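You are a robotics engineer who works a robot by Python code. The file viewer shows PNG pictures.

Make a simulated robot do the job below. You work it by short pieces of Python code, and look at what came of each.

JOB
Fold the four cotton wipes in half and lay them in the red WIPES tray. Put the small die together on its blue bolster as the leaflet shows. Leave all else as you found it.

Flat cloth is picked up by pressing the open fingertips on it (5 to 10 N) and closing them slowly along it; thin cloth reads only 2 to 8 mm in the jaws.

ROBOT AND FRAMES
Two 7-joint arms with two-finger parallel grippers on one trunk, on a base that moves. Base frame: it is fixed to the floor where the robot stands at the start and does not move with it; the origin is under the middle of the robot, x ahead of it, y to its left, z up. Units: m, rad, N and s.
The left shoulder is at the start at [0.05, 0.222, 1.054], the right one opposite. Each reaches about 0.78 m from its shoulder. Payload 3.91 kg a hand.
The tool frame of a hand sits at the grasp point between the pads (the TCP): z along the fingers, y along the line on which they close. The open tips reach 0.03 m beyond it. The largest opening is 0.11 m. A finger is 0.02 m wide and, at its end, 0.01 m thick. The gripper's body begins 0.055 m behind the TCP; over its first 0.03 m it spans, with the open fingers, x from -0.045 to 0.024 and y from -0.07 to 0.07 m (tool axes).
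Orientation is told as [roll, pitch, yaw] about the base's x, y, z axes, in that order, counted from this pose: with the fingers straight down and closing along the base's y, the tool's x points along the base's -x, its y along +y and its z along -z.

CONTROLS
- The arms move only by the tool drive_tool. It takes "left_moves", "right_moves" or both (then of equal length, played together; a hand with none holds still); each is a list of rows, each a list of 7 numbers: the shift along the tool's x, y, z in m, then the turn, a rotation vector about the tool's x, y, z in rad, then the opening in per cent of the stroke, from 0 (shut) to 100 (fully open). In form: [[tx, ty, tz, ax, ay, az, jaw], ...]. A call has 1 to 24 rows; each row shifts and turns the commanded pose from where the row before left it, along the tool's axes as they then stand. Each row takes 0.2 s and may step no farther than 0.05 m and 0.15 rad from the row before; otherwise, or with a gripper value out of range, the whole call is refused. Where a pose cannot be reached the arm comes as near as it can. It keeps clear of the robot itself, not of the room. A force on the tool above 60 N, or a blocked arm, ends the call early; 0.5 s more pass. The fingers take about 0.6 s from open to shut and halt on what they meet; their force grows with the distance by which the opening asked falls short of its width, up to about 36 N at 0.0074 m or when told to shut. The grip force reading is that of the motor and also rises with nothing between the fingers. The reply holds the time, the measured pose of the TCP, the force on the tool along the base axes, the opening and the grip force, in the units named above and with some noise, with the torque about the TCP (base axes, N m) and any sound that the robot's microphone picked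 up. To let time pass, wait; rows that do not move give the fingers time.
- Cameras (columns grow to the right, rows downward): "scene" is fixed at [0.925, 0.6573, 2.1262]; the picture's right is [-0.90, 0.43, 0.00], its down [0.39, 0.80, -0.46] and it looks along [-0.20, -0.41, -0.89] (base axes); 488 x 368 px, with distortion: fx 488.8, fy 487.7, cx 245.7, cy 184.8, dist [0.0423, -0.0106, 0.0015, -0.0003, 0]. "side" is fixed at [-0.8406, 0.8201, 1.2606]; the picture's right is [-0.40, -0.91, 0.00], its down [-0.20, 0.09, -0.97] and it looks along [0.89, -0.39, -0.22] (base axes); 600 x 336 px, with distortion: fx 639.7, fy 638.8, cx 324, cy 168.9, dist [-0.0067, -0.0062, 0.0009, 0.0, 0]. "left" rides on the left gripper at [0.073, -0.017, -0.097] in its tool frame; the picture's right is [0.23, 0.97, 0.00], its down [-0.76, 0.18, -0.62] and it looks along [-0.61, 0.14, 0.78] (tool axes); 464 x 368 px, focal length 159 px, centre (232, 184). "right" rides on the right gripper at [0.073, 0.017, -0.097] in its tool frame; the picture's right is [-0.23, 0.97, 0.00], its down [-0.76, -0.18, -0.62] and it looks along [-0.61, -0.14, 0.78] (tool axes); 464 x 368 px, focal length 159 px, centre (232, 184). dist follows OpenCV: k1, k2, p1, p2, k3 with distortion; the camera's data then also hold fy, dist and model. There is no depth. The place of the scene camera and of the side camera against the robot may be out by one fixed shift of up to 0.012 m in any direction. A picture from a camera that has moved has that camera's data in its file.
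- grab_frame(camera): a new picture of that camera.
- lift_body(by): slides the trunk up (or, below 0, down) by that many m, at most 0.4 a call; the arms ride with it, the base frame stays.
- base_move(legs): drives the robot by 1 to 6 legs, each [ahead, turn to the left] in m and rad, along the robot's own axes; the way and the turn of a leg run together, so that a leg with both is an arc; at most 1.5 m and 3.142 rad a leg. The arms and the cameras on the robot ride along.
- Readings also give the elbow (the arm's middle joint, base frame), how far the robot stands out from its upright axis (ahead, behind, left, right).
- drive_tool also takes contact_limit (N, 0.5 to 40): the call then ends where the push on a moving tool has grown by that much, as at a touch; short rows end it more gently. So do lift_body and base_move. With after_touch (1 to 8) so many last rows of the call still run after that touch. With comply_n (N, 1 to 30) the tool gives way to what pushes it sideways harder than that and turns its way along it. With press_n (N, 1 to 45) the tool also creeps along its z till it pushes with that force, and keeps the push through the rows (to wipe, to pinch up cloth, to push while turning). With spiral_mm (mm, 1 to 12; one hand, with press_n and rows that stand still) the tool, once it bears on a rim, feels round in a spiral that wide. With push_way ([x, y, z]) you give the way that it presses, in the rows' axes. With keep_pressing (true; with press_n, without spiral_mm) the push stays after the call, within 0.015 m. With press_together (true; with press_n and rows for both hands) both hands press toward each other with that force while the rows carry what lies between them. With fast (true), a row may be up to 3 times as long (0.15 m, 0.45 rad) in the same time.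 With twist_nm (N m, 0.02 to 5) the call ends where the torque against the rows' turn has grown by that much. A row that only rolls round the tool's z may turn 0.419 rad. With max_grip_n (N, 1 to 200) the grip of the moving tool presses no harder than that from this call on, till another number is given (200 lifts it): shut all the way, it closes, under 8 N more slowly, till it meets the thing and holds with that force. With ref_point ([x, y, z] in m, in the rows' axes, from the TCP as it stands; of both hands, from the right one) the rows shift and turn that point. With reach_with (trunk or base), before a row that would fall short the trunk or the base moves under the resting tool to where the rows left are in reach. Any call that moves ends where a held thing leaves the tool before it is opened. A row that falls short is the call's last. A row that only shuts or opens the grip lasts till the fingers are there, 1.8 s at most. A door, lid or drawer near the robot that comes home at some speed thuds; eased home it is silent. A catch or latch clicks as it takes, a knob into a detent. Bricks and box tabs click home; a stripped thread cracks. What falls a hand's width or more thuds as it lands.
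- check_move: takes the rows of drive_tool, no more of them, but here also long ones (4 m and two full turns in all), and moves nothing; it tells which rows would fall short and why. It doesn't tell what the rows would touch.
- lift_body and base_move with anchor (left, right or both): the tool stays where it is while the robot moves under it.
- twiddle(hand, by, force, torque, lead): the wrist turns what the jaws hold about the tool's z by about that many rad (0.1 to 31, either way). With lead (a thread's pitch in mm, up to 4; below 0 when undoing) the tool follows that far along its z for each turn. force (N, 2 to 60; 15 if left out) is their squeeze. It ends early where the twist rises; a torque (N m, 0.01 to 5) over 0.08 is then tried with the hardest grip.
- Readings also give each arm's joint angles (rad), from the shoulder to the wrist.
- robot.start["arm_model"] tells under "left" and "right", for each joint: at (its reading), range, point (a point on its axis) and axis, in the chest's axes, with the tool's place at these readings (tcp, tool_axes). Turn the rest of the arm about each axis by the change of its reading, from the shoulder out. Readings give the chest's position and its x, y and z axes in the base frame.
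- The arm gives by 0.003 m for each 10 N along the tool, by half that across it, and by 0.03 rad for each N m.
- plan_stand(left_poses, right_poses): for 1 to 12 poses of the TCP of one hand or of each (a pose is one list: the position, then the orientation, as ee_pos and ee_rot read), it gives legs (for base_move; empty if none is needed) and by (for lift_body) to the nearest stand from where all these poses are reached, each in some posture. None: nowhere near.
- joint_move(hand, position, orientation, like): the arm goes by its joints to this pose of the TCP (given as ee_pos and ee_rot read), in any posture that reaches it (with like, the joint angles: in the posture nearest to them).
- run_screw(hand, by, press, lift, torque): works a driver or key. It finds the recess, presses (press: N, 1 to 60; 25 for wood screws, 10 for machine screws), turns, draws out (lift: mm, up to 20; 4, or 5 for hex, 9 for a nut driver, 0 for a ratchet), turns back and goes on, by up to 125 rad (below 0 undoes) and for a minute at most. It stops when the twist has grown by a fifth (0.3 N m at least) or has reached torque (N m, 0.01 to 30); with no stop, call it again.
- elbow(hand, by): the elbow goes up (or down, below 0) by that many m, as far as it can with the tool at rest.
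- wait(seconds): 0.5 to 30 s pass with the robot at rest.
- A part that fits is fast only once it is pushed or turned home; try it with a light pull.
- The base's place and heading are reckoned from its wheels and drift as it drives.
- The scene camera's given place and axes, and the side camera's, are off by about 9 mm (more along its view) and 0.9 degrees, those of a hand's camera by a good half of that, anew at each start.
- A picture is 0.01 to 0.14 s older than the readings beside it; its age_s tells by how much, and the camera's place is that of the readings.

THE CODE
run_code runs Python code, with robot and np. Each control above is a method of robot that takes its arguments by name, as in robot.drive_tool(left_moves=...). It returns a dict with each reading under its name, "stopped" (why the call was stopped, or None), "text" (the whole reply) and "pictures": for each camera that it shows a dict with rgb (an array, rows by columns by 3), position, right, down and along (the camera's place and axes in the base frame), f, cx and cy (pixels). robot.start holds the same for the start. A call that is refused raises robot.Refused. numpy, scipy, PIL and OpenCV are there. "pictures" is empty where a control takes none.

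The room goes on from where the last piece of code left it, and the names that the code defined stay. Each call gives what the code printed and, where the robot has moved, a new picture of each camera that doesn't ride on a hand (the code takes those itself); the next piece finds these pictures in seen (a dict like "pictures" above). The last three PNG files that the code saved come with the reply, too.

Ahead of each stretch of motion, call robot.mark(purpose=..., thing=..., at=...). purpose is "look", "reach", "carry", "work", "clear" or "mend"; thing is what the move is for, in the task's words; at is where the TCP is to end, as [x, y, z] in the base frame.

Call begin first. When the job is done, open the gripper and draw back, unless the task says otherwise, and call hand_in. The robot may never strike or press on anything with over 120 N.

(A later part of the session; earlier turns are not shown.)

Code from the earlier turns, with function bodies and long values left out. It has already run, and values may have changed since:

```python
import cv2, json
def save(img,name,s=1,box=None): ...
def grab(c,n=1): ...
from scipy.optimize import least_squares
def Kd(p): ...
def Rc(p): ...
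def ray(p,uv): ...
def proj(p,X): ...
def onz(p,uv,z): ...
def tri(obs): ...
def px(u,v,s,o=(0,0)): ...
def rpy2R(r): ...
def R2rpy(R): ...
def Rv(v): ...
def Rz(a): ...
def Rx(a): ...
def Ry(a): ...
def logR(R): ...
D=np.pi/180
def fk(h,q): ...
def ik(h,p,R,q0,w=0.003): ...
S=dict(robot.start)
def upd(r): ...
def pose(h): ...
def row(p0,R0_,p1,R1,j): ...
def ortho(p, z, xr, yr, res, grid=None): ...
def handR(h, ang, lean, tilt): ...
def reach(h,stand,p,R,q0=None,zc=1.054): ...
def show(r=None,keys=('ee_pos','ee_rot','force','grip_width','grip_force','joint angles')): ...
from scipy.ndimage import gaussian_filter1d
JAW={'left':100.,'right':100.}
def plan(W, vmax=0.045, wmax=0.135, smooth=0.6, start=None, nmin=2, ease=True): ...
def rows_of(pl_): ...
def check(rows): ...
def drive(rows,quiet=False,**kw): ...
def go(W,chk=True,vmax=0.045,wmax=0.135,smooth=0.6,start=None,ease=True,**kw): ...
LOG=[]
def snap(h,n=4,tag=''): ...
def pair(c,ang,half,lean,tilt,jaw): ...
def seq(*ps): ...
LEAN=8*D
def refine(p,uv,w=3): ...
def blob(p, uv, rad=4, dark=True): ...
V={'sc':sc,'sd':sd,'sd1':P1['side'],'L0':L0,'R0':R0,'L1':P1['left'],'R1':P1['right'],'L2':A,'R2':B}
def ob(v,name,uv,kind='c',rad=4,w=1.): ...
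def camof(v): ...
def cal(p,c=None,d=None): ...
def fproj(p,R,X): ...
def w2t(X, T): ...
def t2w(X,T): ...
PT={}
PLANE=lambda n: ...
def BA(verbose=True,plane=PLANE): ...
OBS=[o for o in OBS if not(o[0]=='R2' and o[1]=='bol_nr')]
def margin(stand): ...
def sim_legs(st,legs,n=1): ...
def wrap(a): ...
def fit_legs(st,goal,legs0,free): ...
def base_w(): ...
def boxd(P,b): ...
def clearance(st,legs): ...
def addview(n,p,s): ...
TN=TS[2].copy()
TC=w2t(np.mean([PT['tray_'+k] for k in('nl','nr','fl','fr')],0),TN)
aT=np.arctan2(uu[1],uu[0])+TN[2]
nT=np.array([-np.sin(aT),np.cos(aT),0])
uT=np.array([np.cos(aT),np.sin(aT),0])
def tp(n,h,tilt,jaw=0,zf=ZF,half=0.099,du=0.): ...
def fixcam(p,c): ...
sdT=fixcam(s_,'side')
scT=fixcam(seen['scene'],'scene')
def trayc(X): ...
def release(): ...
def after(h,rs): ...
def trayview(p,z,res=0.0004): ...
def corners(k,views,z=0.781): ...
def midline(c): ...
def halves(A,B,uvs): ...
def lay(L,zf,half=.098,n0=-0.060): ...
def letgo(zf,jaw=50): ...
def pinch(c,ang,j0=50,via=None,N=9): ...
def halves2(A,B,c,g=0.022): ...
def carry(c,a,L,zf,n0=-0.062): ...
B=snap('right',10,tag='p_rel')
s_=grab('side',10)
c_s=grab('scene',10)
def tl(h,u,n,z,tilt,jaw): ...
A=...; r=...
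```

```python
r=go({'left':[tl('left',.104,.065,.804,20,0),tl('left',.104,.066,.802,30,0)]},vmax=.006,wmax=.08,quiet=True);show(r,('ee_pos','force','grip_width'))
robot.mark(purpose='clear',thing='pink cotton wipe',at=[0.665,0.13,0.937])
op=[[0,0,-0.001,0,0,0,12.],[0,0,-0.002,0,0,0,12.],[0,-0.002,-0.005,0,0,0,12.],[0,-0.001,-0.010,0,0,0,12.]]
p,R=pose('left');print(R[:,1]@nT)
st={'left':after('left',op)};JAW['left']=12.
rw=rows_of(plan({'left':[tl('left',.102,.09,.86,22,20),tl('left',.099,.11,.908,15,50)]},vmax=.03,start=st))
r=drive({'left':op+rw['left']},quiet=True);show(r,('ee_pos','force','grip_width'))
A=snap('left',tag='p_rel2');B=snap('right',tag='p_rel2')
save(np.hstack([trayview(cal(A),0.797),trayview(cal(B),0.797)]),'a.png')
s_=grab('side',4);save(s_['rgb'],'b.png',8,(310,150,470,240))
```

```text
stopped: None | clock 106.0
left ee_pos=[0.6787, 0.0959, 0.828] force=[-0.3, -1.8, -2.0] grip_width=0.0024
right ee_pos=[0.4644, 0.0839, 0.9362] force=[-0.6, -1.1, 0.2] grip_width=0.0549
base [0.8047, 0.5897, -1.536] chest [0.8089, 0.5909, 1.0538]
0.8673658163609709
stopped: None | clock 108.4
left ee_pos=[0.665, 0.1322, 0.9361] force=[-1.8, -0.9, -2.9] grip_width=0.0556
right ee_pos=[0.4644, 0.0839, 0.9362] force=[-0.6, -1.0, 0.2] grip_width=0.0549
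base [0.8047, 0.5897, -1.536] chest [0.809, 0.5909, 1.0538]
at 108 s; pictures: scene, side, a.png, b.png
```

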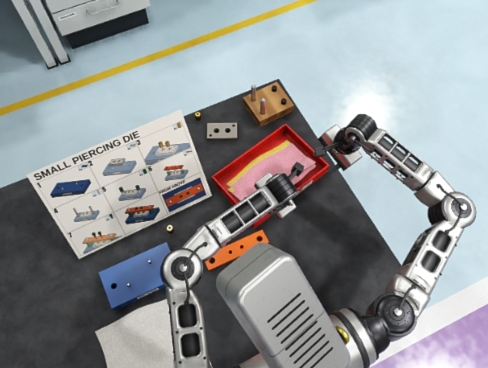

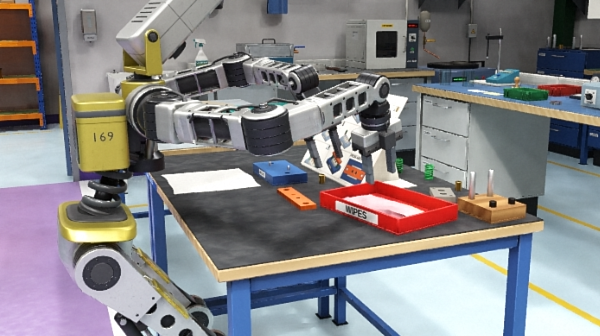

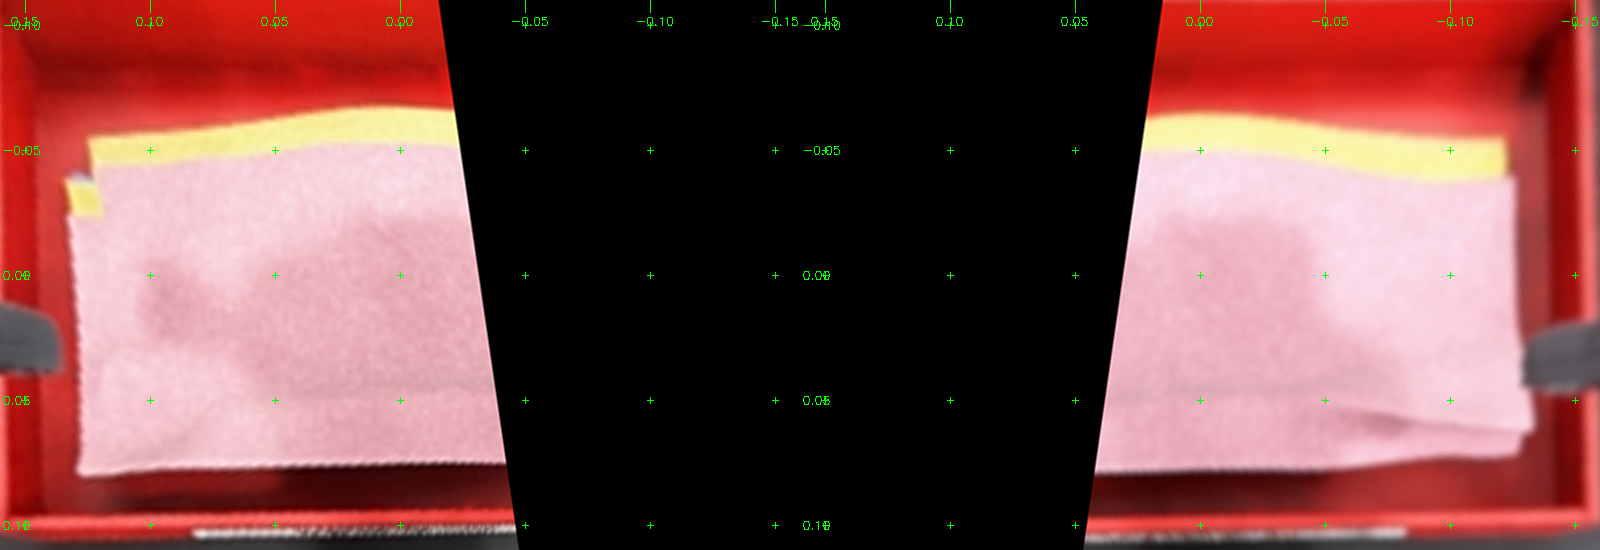

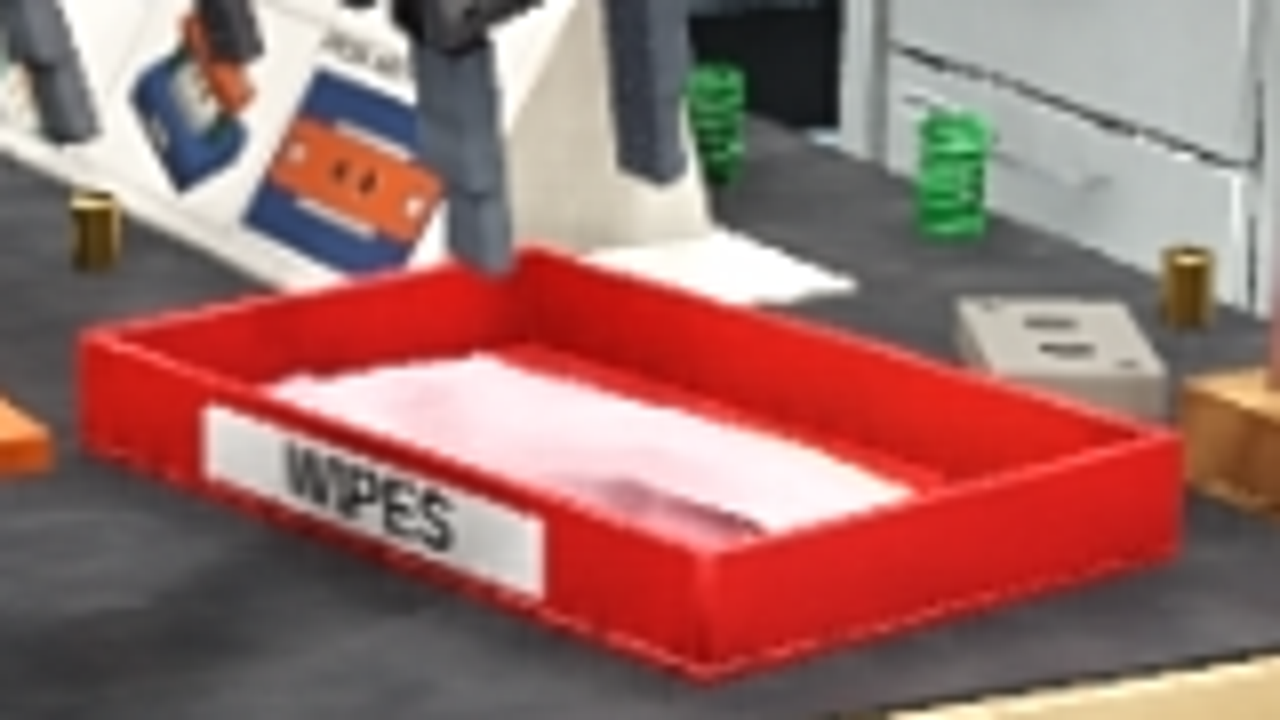

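```python
TC=TC+0.004*nT+0.002*uT;aT=aT+1.4*D;nT=np.array([-np.sin(aT),np.cos(aT),0]);uT=np.array([np.cos(aT),np.sin(aT),0])
THING='white cotton wipe'
cw=corners('w',[]);c_,a_=midline(cw);c_=c_+[0,-0.0025,0];a_-=0.9*D;print(c_,a_/D)
r=pinch(c_,a_,via=[pair([0.95,0.27,0.90],3*D,0.10,LEAN,3*D,50)],N=7);show(r,('ee_pos','force','grip_width','grip_force','joint angles'))
A=snap('left',tag='w_pinch');B=snap('right',tag='w_pinch');halves2(A,B,cw)
save(np.hstack([A['rgb'][:260],B['rgb'][:260]]),'a.png',2)
```

```text
nl [0.9779 0.4656 0.781 ] []
nr [0.9733 0.2117 0.7809] []
fl [1.2297 0.4632 0.781 ] []
fr [1.2239 0.2093 0.7809] []
[1.0992 0.335  0.781 ] -1.4418990193122427
stopped: None | clock 113.6
left ee_pos=[1.2017, 0.3333, 0.8123] ee_rot=[0.0, 0.134, -0.021] force=[1.9, 1.5, 6.9] wrist_torque=[-0.23, -0.57, -0.02]
right ee_pos=[0.9962, 0.3364, 0.8118] ee_rot=[0.0, 0.138, 3.112] force=[-4.1, 0.1, 7.5] wrist_torque=[0.04, -0.11, -0.05]
base [0.8047, 0.5897, -1.536] chest [0.8085, 0.5915, 1.0534]
stopped: None | clock 122.7
left ee_pos=[1.2002, 0.3331, 0.8126] force=[-1.8, 0.9, 8.6] grip_width=0.0032 grip_force=36.2 joint angles=[1.641, 1.782, -1.838, 2.224, -1.567, 1.367, -1.196]
right ee_pos=[0.9979, 0.3363, 0.8137] force=[0.6, 0.1, 7.5] grip_width=0.0056 grip_force=7.6 joint angles=[1.522, -0.271, -1.705, 1.616, -1.677, 1.316, 0.389]
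base [0.8047, 0.5897, -1.536] chest [0.8084, 0.5914, 1.0534]
left [array([ 22. , -98.5]), array([36.1, 89.4])]
right [array([-32. , -87.3]), array([-17.8, 100.4])]
at 123 s; pictures: scene, side, a.png
```

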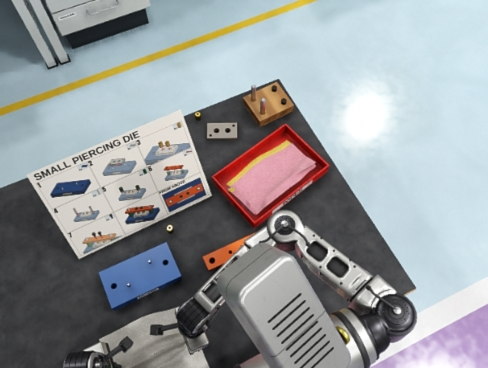

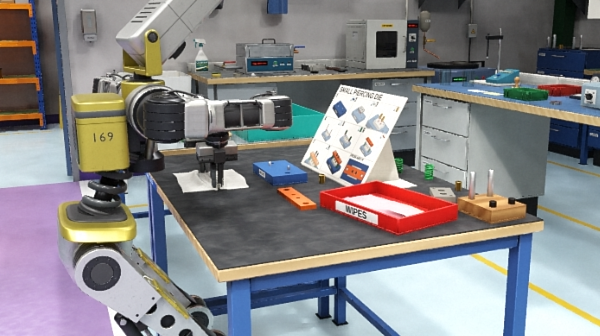

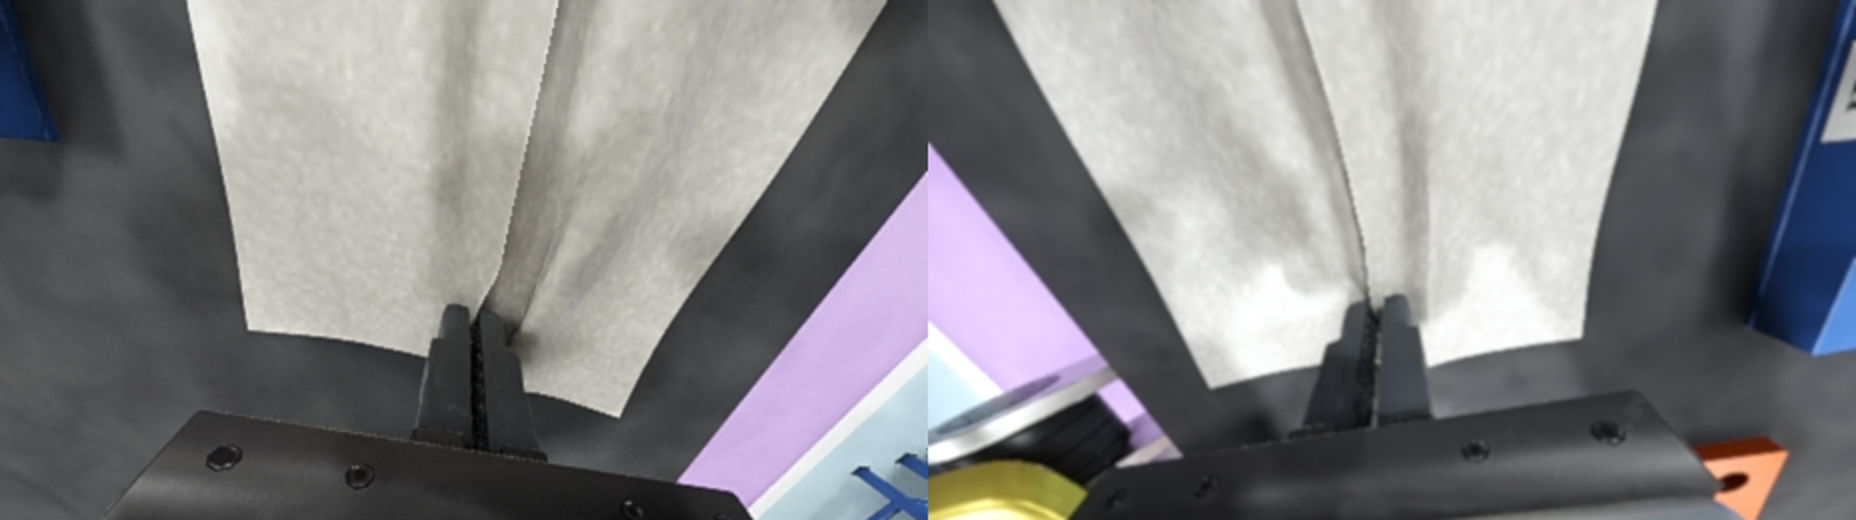

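```python
r=drive({'right':[[0,0,0,0,0,0,0.]]*2},max_grip_n=30,quiet=True);show(r,('force','grip_width','grip_force'))
if S['right_grip_force']>20:
    r=carry(c_,a_,0.10,0.798,n0=-0.056);show(r,('ee_pos','force','grip_width','grip_force'))
A=snap('left',tag='w_hov');B=snap('right',tag='w_hov')
save(np.hstack([A['rgb'][:260],B['rgb'][:260]]),'a.png',2)
s_=grab('side',4);save(s_['rgb'],'b.png',8,(310,110,470,240))
```

```text
stopped: None | clock 123.5
left force=[-2.1, 1.1, 8.3] grip_width=0.0032 grip_force=35.8
right force=[1.9, -2.4, 8.4] grip_width=0.0028 grip_force=35.9
base [0.8047, 0.5897, -1.536] chest [0.8084, 0.5913, 1.0534]
stopped: None | clock 129.8
left ee_pos=[0.6996, -0.0129, 0.9395] force=[-4.0, -0.9, -3.1] grip_width=0.0028 grip_force=36.0
right ee_pos=[0.5031, -0.0641, 0.9469] force=[2.8, -0.5, -1.2] grip_width=0.0028 grip_force=35.7
base [0.8047, 0.5897, -1.536] chest [0.809, 0.5909, 1.0539]
at 132 s; pictures: scene, side, a.png, b.png
```

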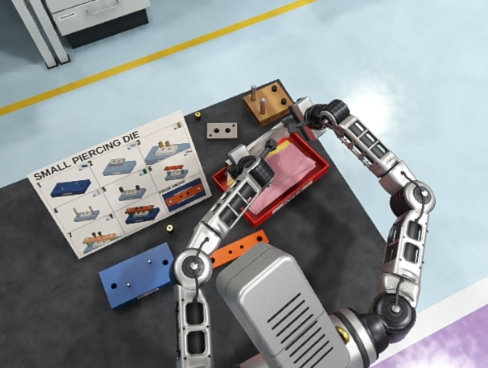

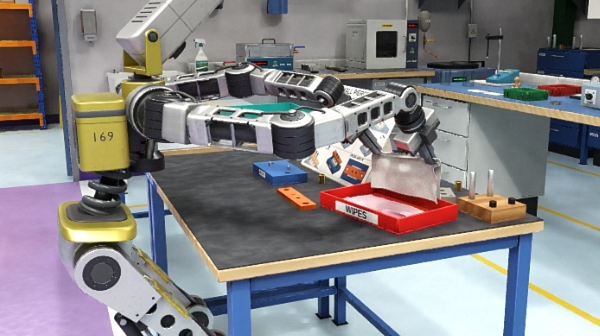

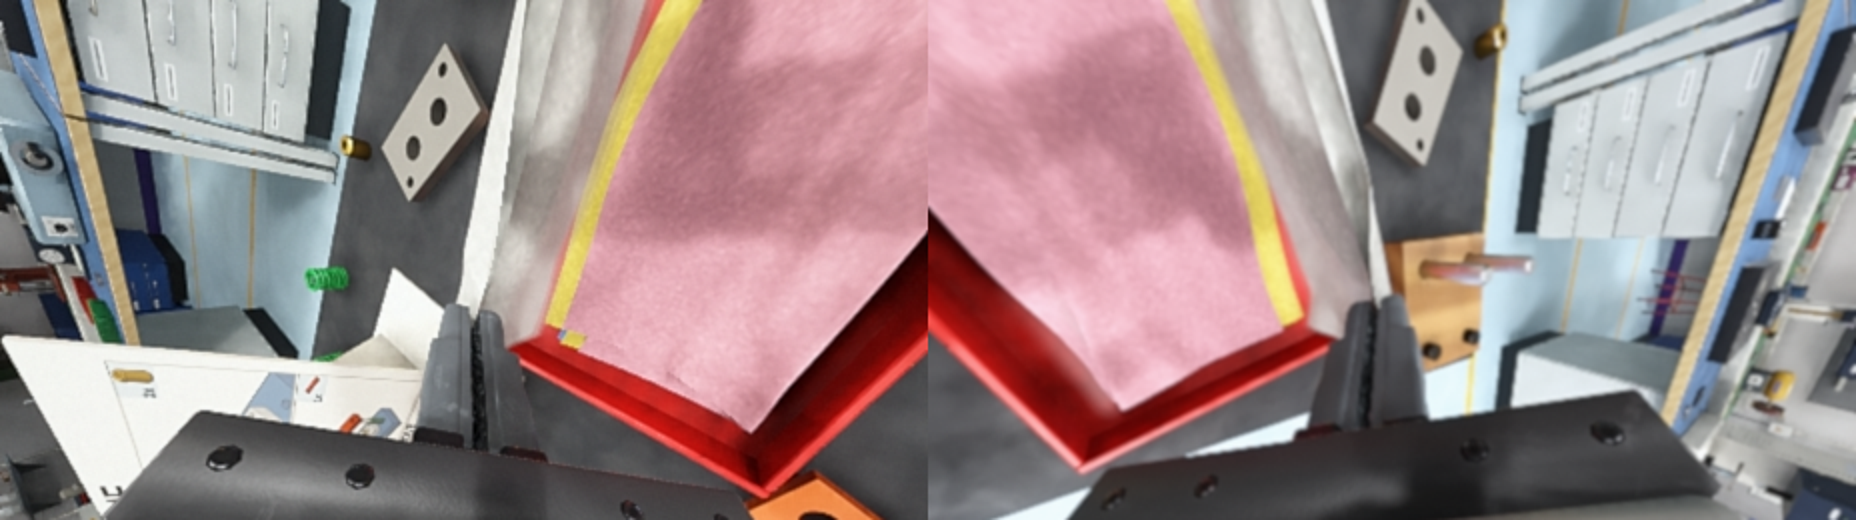

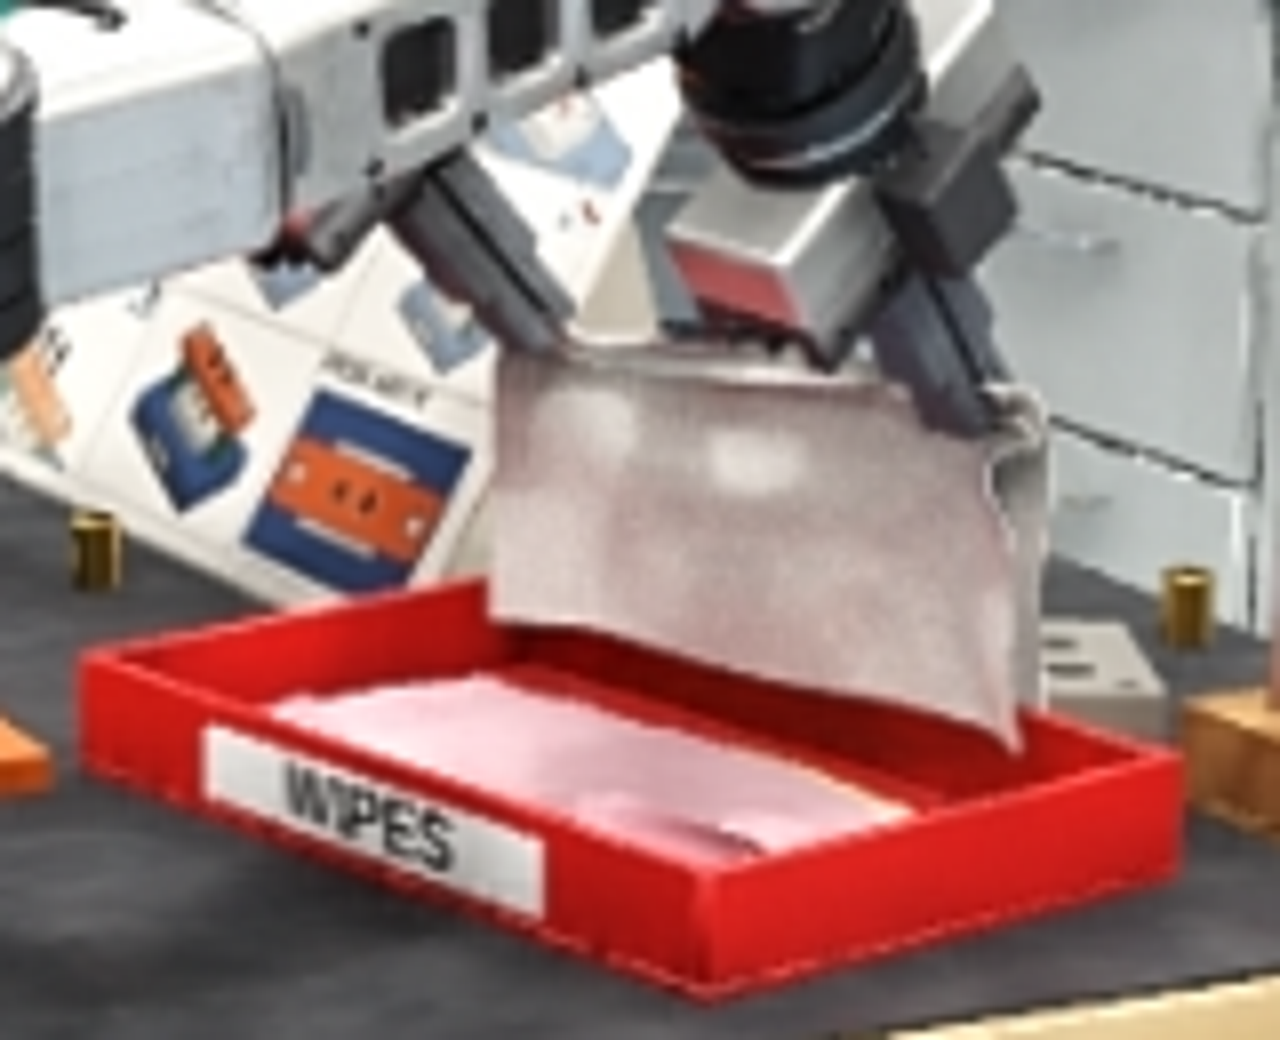

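```python
L=0.103;zf=0.798;n0=-0.054;half=0.0965
W=seq(tp(n0,L+.004,39,0,zf,half),tp(n0+.017,L-.012,39,0,zf,half),tp(n0+L-.011,0.026,39,0,zf,half),tp(n0+L-.003,0.016,39,0,zf,half))
r=go(W,vmax=0.014,quiet=True);show(r,('ee_pos','force','grip_width','grip_force'))
if not r['stopped']:
    robot.mark(purpose='clear',thing=THING,at=[0.57,0.11,0.95])
    op=[[0,0,-0.002,0,0,0,12.],[0,0,-0.004,0,0,0,17.],[0,0,-0.004,0,0,0,17.],[0,0,-0.008,0,0,0,17.],[0,0,-0.015,0,0,0,17.]]
    st={h:after(h,op) for h in JAW};JAW.update(left=17.,right=17.)
    rw=rows_of(plan(seq(tp(0.085,0.075,28,25,zf),tp(0.12,0.125,15,50,zf)),vmax=.03,start=st))
    r=drive({h:op+rw[h] for h in rw},quiet=True,max_grip_n=200);show(r,('ee_pos','force','grip_width','grip_force'))
A=snap('left',tag='w_rel');B=snap('right',tag='w_rel')
save(np.hstack([trayview(cal(A),0.802),trayview(cal(B),0.802)]),'a.png')
s_=grab('side',4);save(s_['rgb'],'b.png',8,(310,150,470,240))
save(np.hstack([A['rgb'][:260],B['rgb'][:260]]),'c.png',2)
```

```text
stopped: None | clock 134.5
left ee_pos=[0.6751, 0.0861, 0.8365] force=[-2.7, -1.7, -2.6] grip_width=0.0028 grip_force=36.1
right ee_pos=[0.4786, 0.0336, 0.8365] force=[2.8, -0.1, 0.4] grip_width=0.0028 grip_force=36.0
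base [0.8047, 0.5897, -1.536] chest [0.8089, 0.5909, 1.0534]
stopped: None | clock 137.1
left ee_pos=[0.6602, 0.1463, 0.9528] force=[0.2, -0.8, -3.7] grip_width=0.0549 grip_force=0.1
right ee_pos=[0.4617, 0.096, 0.952] force=[-0.9, -1.0, -0.3] grip_width=0.0549 grip_force=0.0
base [0.8047, 0.5897, -1.536] chest [0.8089, 0.5909, 1.0534]
at 137 s; pictures: scene, side, a.png, b.png, c.png
```

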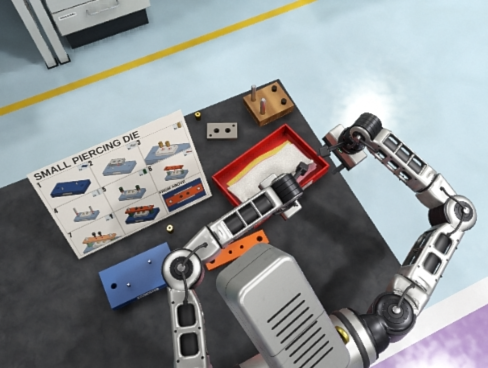

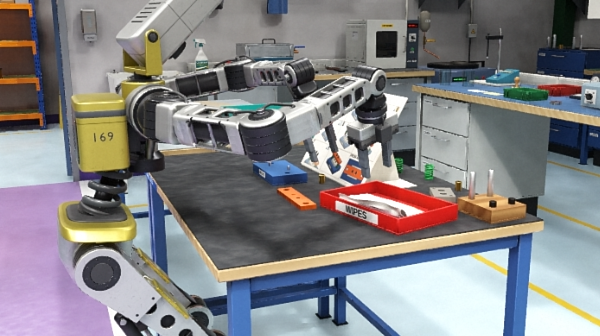

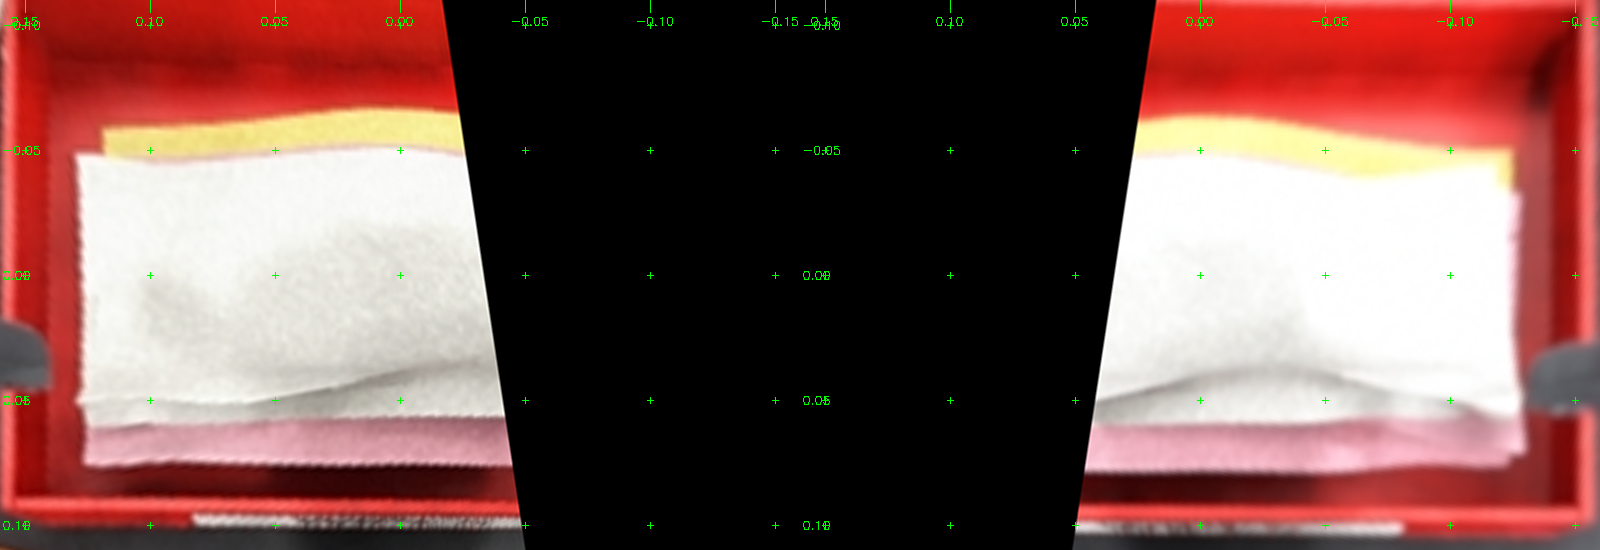

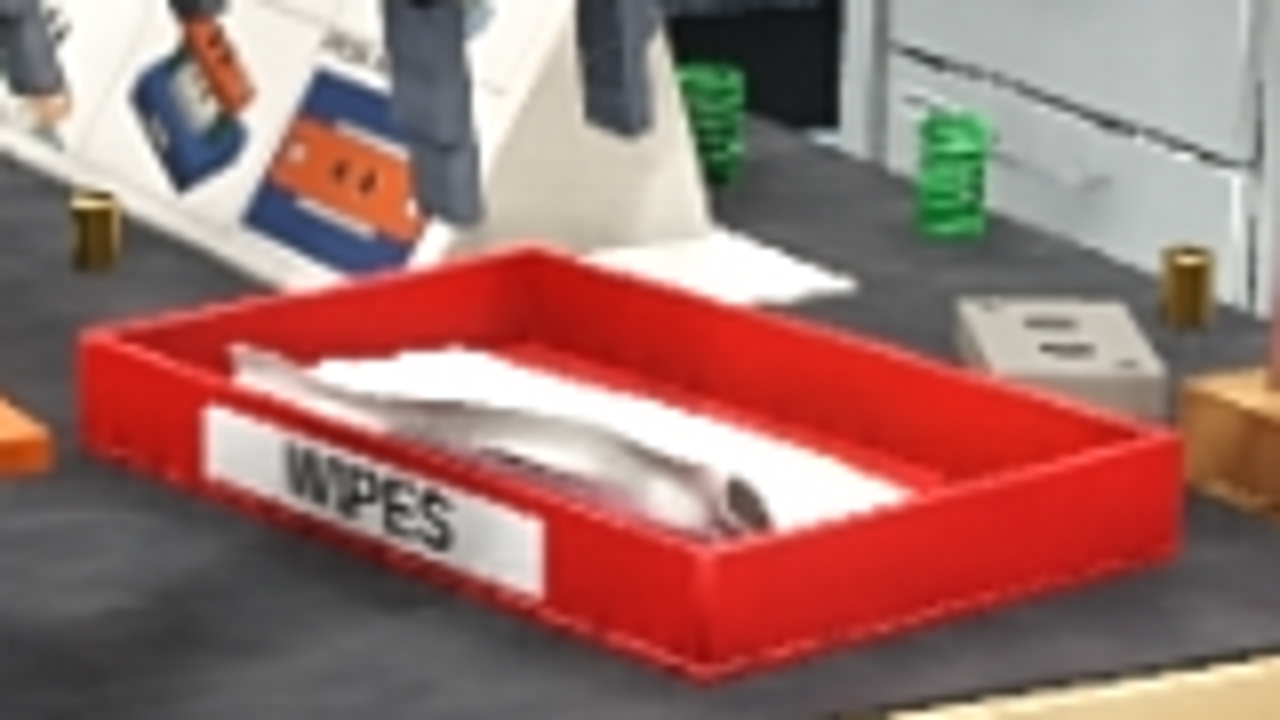

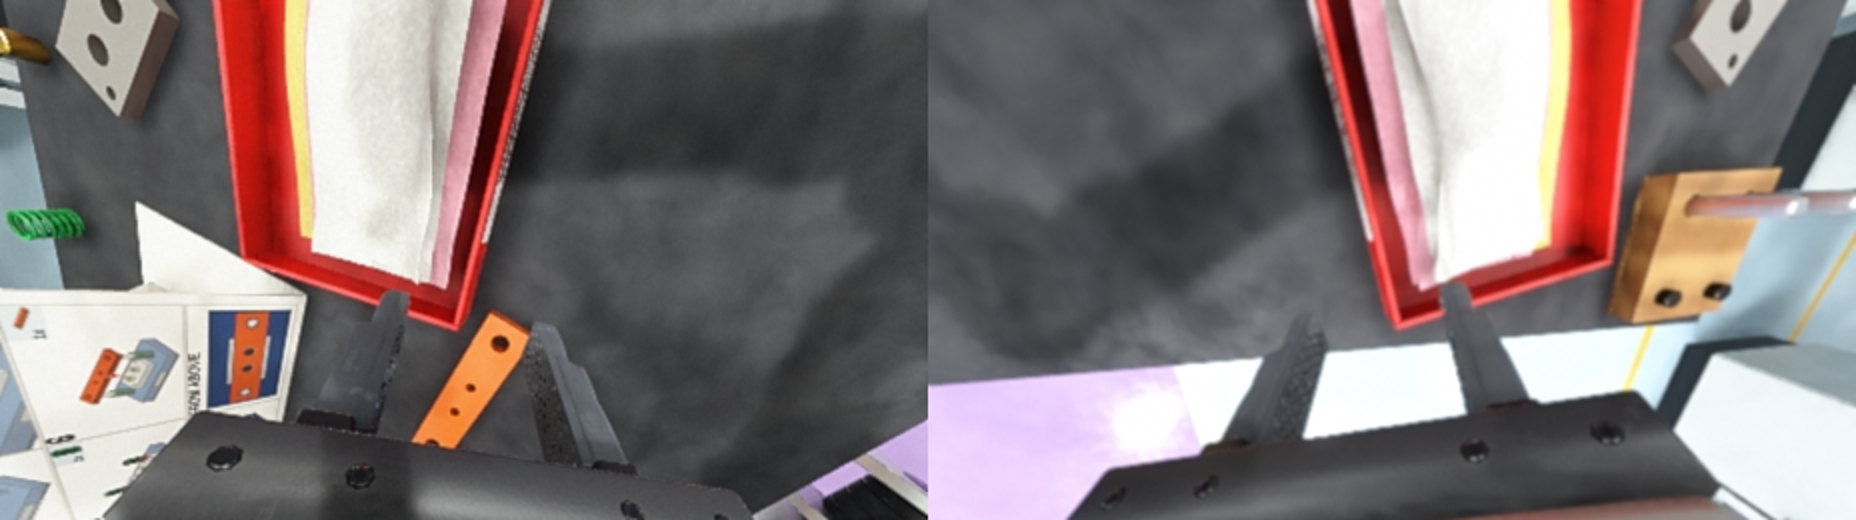

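```python
scA=grab('scene',16)
src=np.float32([px(82,523,3),px(541,327,3),px(636,587,3),px(238,777,3)])
Wd,Hd=1470,1050
M=cv2.getPerspectiveTransform(src,np.float32([[0,0],[Wd,0],[Wd,Hd],[0,Hd]]))
im=cv2.warpPerspective(scA['rgb'],M,(Wd,Hd),flags=cv2.INTER_LANCZOS4)
im=cv2.addWeighted(im,1.8,cv2.GaussianBlur(im,(0,0),8),-0.8,0)
save(im,'a.png')
for i,q in enumerate(LOG): print(i,q['hand'],q['tag'],end=' | ')
save(np.hstack([np.rot90(A['rgb'][130:300,0:170],-1),np.rot90(LOG[10]['rgb'][20:190,0:170],-1),np.rot90(LOG[11]['rgb'][0:170,294:464],1)]),'b.png',3.7)
```

```text
0 left blue_hi | 1 right blue_hi | 2 left blue_lo | 3 right blue_lo | 4 left blue_press | 5 right blue_press | 6 left blue_pinch | 7 right blue_pinch | 8 left blue_up | 9 right blue_up | 10 left blue_st2 | 11 right blue_st2 | 12 left blue_hov | 13 right blue_hov | 14 left blue_down | 15 right blue_down | 16 left blue_rel | 17 right blue_rel | 18 left y_pinch | 19 right y_pinch | 20 left y_l | 21 right y_l | 22 left y_l | 23 right y_l | 24 left y_l | 25 right y_l | 26 left y_hov | 27 right y_hov | 28 left y_rel | 29 right y_rel | 30 left p_pinch | 31 right p_pinch | 32 left p_hov | 33 right p_hov | 34 left p_rel | 35 right p_rel | 36 left p_rel | 37 right p_rel | 38 left p_mend | 39 left p_mend | 40 left p_rel2 | 41 right p_rel2 | 42 left w_pinch | 43 right w_pinch | 44 left w_hov | 45 right w_hov | 46 left w_rel | 47 right w_rel |
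at 137 s; pictures: a.png, b.png
```

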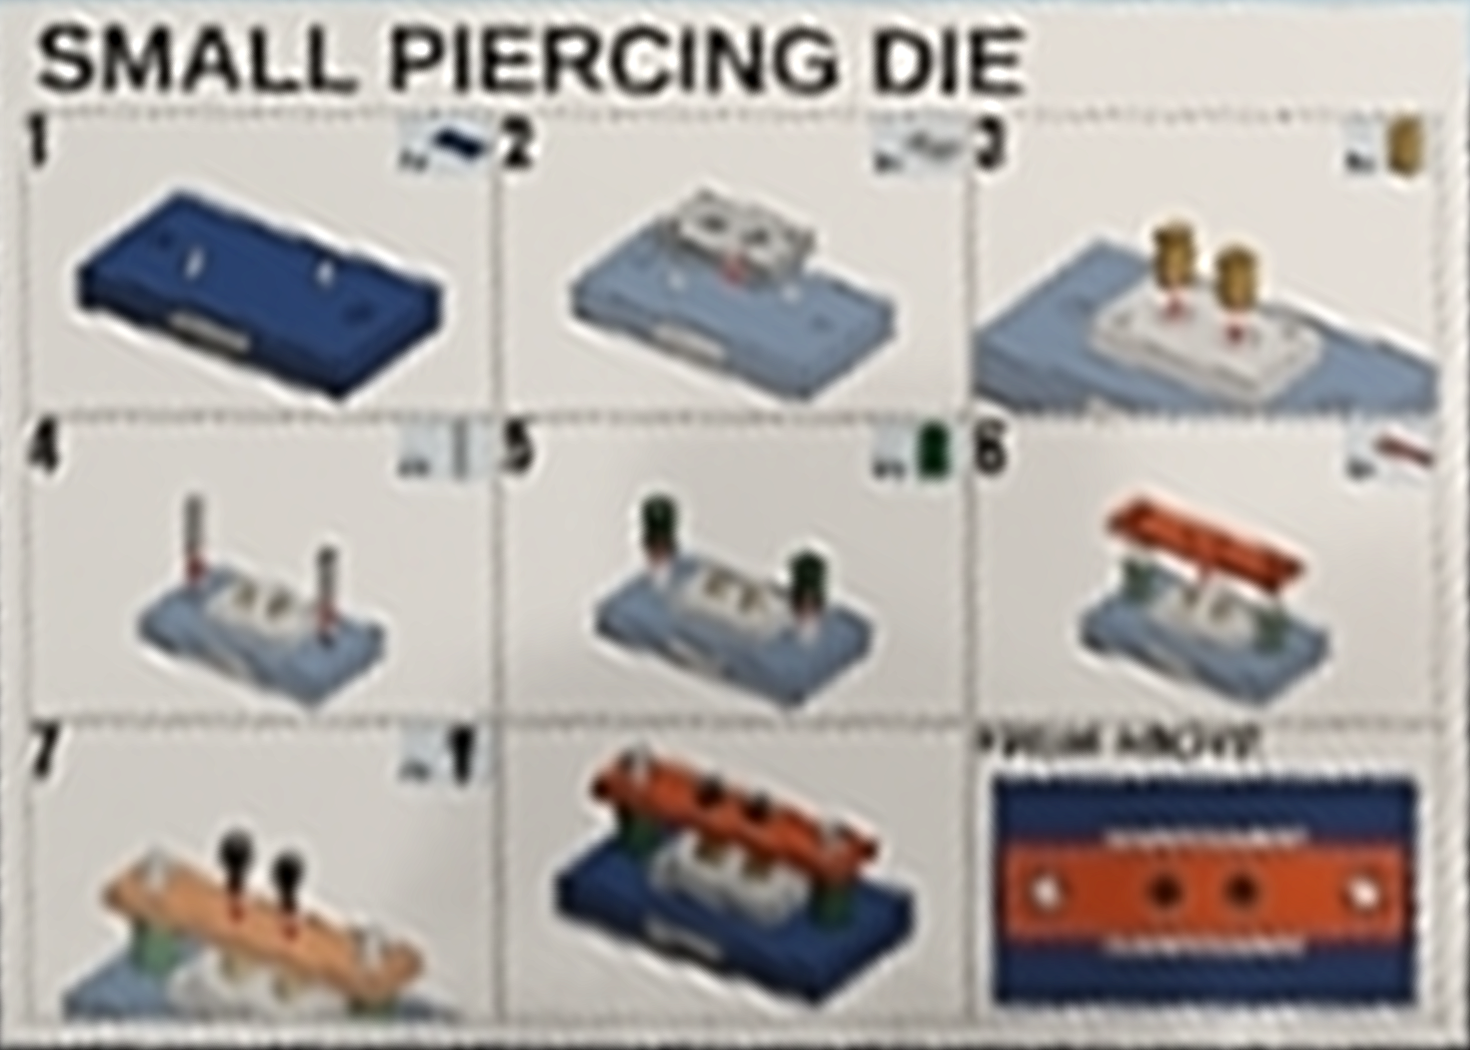

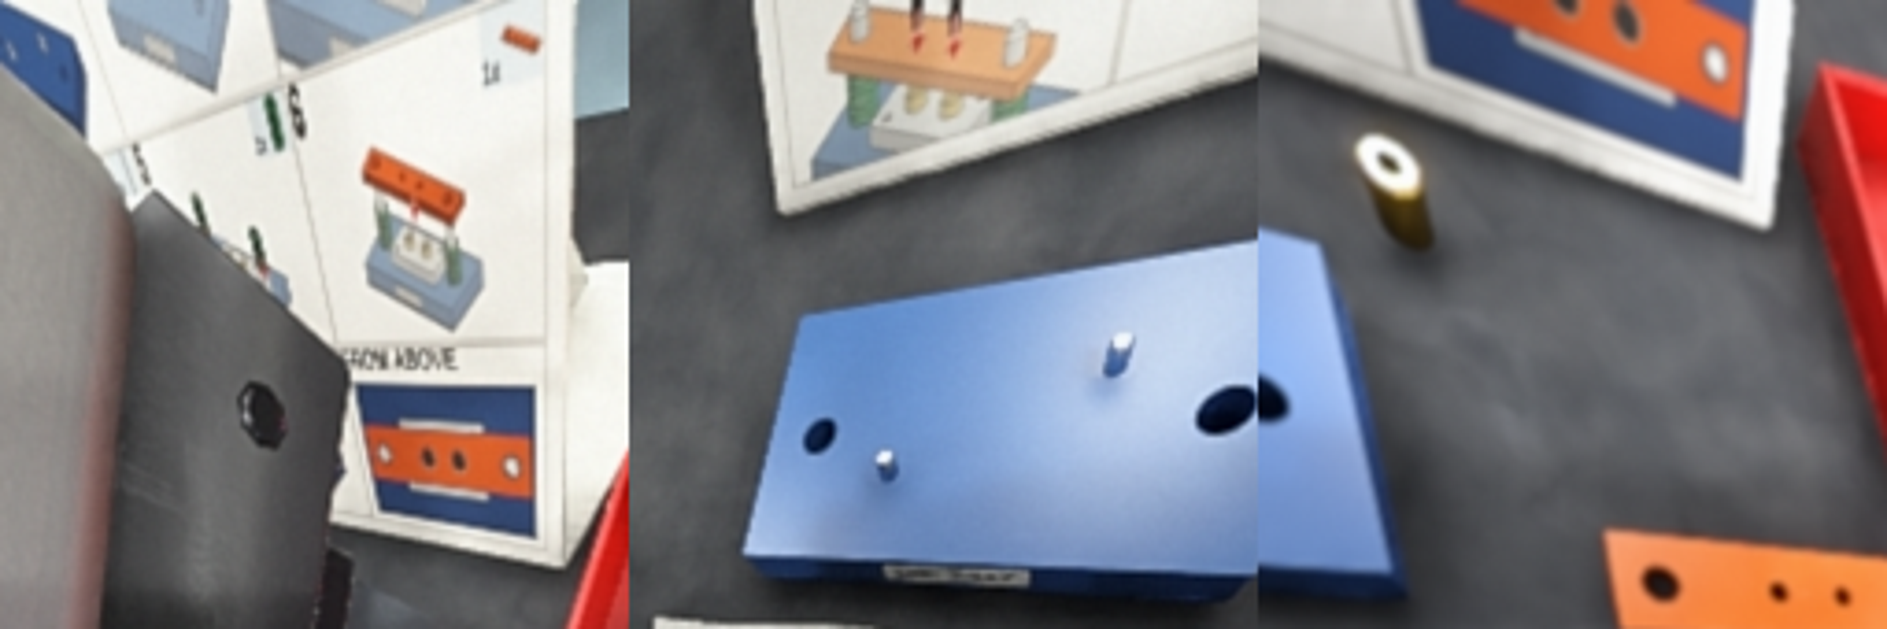

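```python
def samp(img,uv): 
    uv=np.asarray(uv,np.float32);sh=uv.shape[:-1]
    return cv2.remap(img,uv[...,0].reshape(sh[0],-1),uv[...,1].reshape(sh[0],-1),cv2.INTER_CUBIC,borderMode=cv2.BORDER_REPLICATE).reshape(sh+img.shape[2:])
def circ(q,X0,r0,sign=1,span=None,it=3,arc=None,fixr=False,chan=None):
    # circle on the plane z=X0[2]; sign=+1: brighter outside
    g=(np.max(q['rgb'],2) if chan is None else q['rgb']@np.array(chan)).astype(np.float32);R=Rc(q);c=np.array(X0,float);r=r0
    th=np.linspace(0,2*np.pi,48,endpoint=False) if arc is None else np.linspace(arc[0],arc[1],36)
    dirs=np.c_[np.cos(th),np.sin(th),0*th];span=span or max(0.6*r0,0.0025)
    for k in range(it):
        ds=np.linspace(max(r-span,0.0002),r+span,61);P=c+dirs[:,None]*ds[None,:,None]
        I=samp(g,fproj(q,R,P.reshape(-1,3)).reshape(len(th),-1,2));G=sign*gaussian_filter1d(I,2.5,axis=1,order=1,mode='nearest')
        j=G.argmax(1);W=np.maximum(G-0.5*G.max(1)[:,None],0)*(np.abs(np.arange(61)[None]-j[:,None])<16)
        e=(W*ds).sum(1)/np.maximum(W.sum(1),1e-9);st=G.max(1);ok=st>0.25*np.median(st)
        E=(c+dirs*e[:,None])[ok,:2]
        s=least_squares(lambda v:np.r_[np.hypot(*(E-v[:2]).T)-v[2],(v[2]-r0)*(30 if fixr else 0)],np.r_[c[:2],r],loss='cauchy',f_scale=0.0002,x_scale=.001)
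        c[:2]=s.x[:2];r=s.x[2];span=max(span*.8,0.0018)
    return c,r,float(np.median(np.abs(s.fun[:-1])))
A4,B4=LOG[12],LOG[13]
est={}
for n,ul,ur,us in [('d1',(466,81),(1399-928,139),(261,153)),('d2',(461,123),(1389-928,100),(226,181)),('d3',(435,159),(1403-928,50),(158,184)),('d4',(431,193),(1394-928,4),(122,211))]:
    X,e=tri([(cal(A4),px(*ul,2)),(cal(B4),px(*ur,2)),(scT,px(*us,6,(190,100)))]);PT[n]=t2w(X,TN);print(n,PT[n],e)
RAD=dict(d1=.0035,d2=.008,d3=.008,d4=.0035,hA=.0075,hB=.0075,o1=.0075,o4=.0075,o2=.0042,o3=.0042)
def occluded(q,uv):
    u,v=uv;return not(6<u<458 and 6<v) or v>(200+(u-100)*0.155 if q['hand']=='left' else 228-(u-100)*0.135)
tiles=[]
for i in (10,11,12,13,14,15,16,17,18,26,27,28,29,31,32,33,36,37,38,44,45,46,47):
    q=cal(LOG[i])
    for n,r0 in RAD.items():
        X=w2t(PT[n],TN)
        if (X-q['position'])@q['along']<0.05: continue
        uv=proj(q,X)
        if occluded(q,uv): continue
        c,rr,res=circ(q,X,r0)
        ok=res<0.00022 and abs(rr-r0)<0.0015 and np.linalg.norm(c-X)<0.004
        print(i,n,((c-X)[:2]*1000).round(1),round(rr*1000,2),round(res*1000,2),'ok' if ok else '--',end=' | ')
        if ok:
            v={10:'L3',11:'R3'}.get(i,'G%d'%i)
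            if v not in V: addview(v,LOG[i],2)
            OBS=[o for o in OBS if not(o[0]==v and o[1]==n)];OBS.append((v,n,proj(q,c),2.))
    print()
```

```text
d1 [ 0.5739 -0.1634  0.7965] [array([ 1.5, -1. ]), array([ 1. , -0.8]), array([-0.3,  0.1])]
d2 [ 0.5986 -0.1553  0.7965] [array([ 1.4, -0.9]), array([ 1.3, -1. ]), array([-0.2,  0.2])]
d3 [ 0.6315 -0.1705  0.7962] [array([ 1.1, -0.3]), array([ 1. , -0.9]), array([-0.1,  0. ])]
d4 [ 0.6562 -0.1636  0.796 ] [array([ 1.1, -0.7]), array([ 1. , -1.5]), array([-0.2,  0.1])]
10 hA [ 0.9 -0.1] 8.0 0.06 ok | 10 hB [1.2 0. ] 7.68 0.12 ok | 
11 o1 [-1.5 -0.3] 7.04 0.52 -- | 11 o4 [-1.1 -0.2] 7.59 0.13 ok | 11 o2 [-0.9  0.3] 3.96 0.4 -- | 11 o3 [-0.5  0.4] 4.02 0.27 -- | 
12 d1 [ 1.9 -1.7] 4.12 0.12 ok | 12 d2 [ 2.2 -1.9] 8.94 0.1 ok | 12 d3 [ 2.  -2.4] 8.87 0.08 ok | 12 d4 [ 2.  -1.5] 3.79 0.15 ok | 
13 d1 [-1.7  1.8] 3.42 0.23 -- | 13 d2 [-1.7  1.8] 8.48 0.1 ok | 13 d3 [-2.1  1.6] 8.6 0.11 ok | 
14 d3 [ 1.1 -2.1] 9.13 0.21 ok | 14 d4 [ 1.6 -2. ] 4.31 0.12 ok | 

16 d3 [ 1.2 -1.8] 9.06 0.12 ok | 16 d4 [ 1.2 -1.2] 4.16 0.08 ok | 16 o1 [ 1.6 -0.3] 10.26 0.52 -- | 16 o2 [ 3.6 -1.7] 4.74 0.2 ok | 16 o3 [ 3.7 -2. ] 4.99 0.15 -- | 
17 d1 [-3.   3.3] 3.86 0.1 -- | 

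26 d1 [ 2.2 -1.5] 3.89 0.17 ok | 26 d2 [ 2.3 -1.7] 8.89 0.1 ok | 26 d3 [ 2.1 -2.2] 8.92 0.09 ok | 26 d4 [ 2.5 -1.7] 3.9 0.15 ok | 
27 d1 [-2.   2.6] 3.27 0.19 ok | 27 d2 [-1.8  1.9] 8.44 0.15 ok | 27 d3 [-2.3  1.9] 8.54 0.13 ok | 
28 d3 [ 0.9 -1.5] 9.03 0.15 ok | 28 d4 [ 1.  -0.8] 4.11 0.12 ok | 28 o1 [ 2.7 -2.2] 8.37 0.18 ok | 28 o2 [ 2.8 -2.2] 4.5 0.24 -- | 28 o3 [ 3.5 -1.9] 4.96 0.12 -- | 
29 d1 [-3.   3.9] 3.83 0.08 -- | 
31 o1 [-2.4 -1.6] 8.55 0.13 ok | 
32 d1 [ 2.1 -1.3] 3.96 0.21 ok | 32 d2 [ 2.2 -1.4] 8.9 0.14 ok | 32 d3 [ 2.1 -1.9] 8.87 0.08 ok | 32 d4 [ 2.5 -1.2] 4.05 0.18 ok | 
33 d1 [-2.   1.8] 3.43 0.24 -- | 33 d2 [-1.9  2.4] 8.5 0.12 ok | 33 d3 [-2.4  2.2] 8.63 0.11 ok | 
36 d2 [ 1.4 -0.7] 8.96 0.14 ok | 36 d3 [ 1.1 -1.4] 9.06 0.13 ok | 36 d4 [ 1.3 -0.8] 4.17 0.14 ok | 36 o1 [ 3.  -1.9] 8.34 0.13 ok | 36 o2 [ 3.5 -1.7] 4.82 0.19 ok | 36 o3 [ 4.  -1.3] 4.36 0.18 -- | 
37 d1 [-3.1  3.5] 3.63 0.2 -- | 
38 o1 [ 2.6 -0.6] 8.53 0.12 ok | 
44 d1 [ 1.7 -1.2] 4.16 0.09 ok | 44 d2 [ 1.9 -1.4] 8.89 0.1 ok | 44 d3 [ 1.8 -2.1] 8.88 0.1 ok | 44 d4 [ 2.2 -1.6] 4.11 0.14 ok | 
45 d1 [-1.8  2.8] 3.28 0.2 ok | 45 d2 [-2.   2.3] 8.46 0.12 ok | 45 d3 [-2.5  2.4] 8.52 0.12 ok | 45 d4 [-2.4  2.7] 3.85 0.25 -- | 
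46 d3 [ 0.9 -1.9] 8.99 0.13 ok | 46 d4 [ 1.2 -1.2] 4.2 0.09 ok | 46 o1 [ 3. -2.] 8.21 0.17 ok | 46 o2 [ 3.4 -1.8] 4.35 0.22 ok | 46 o3 [ 3.8 -1.9] 4.58 0.21 -- | 
47 d1 [-3.   3.6] 3.64 0.15 -- |
at 137 s; pictures: none, as the robot has not moved
```

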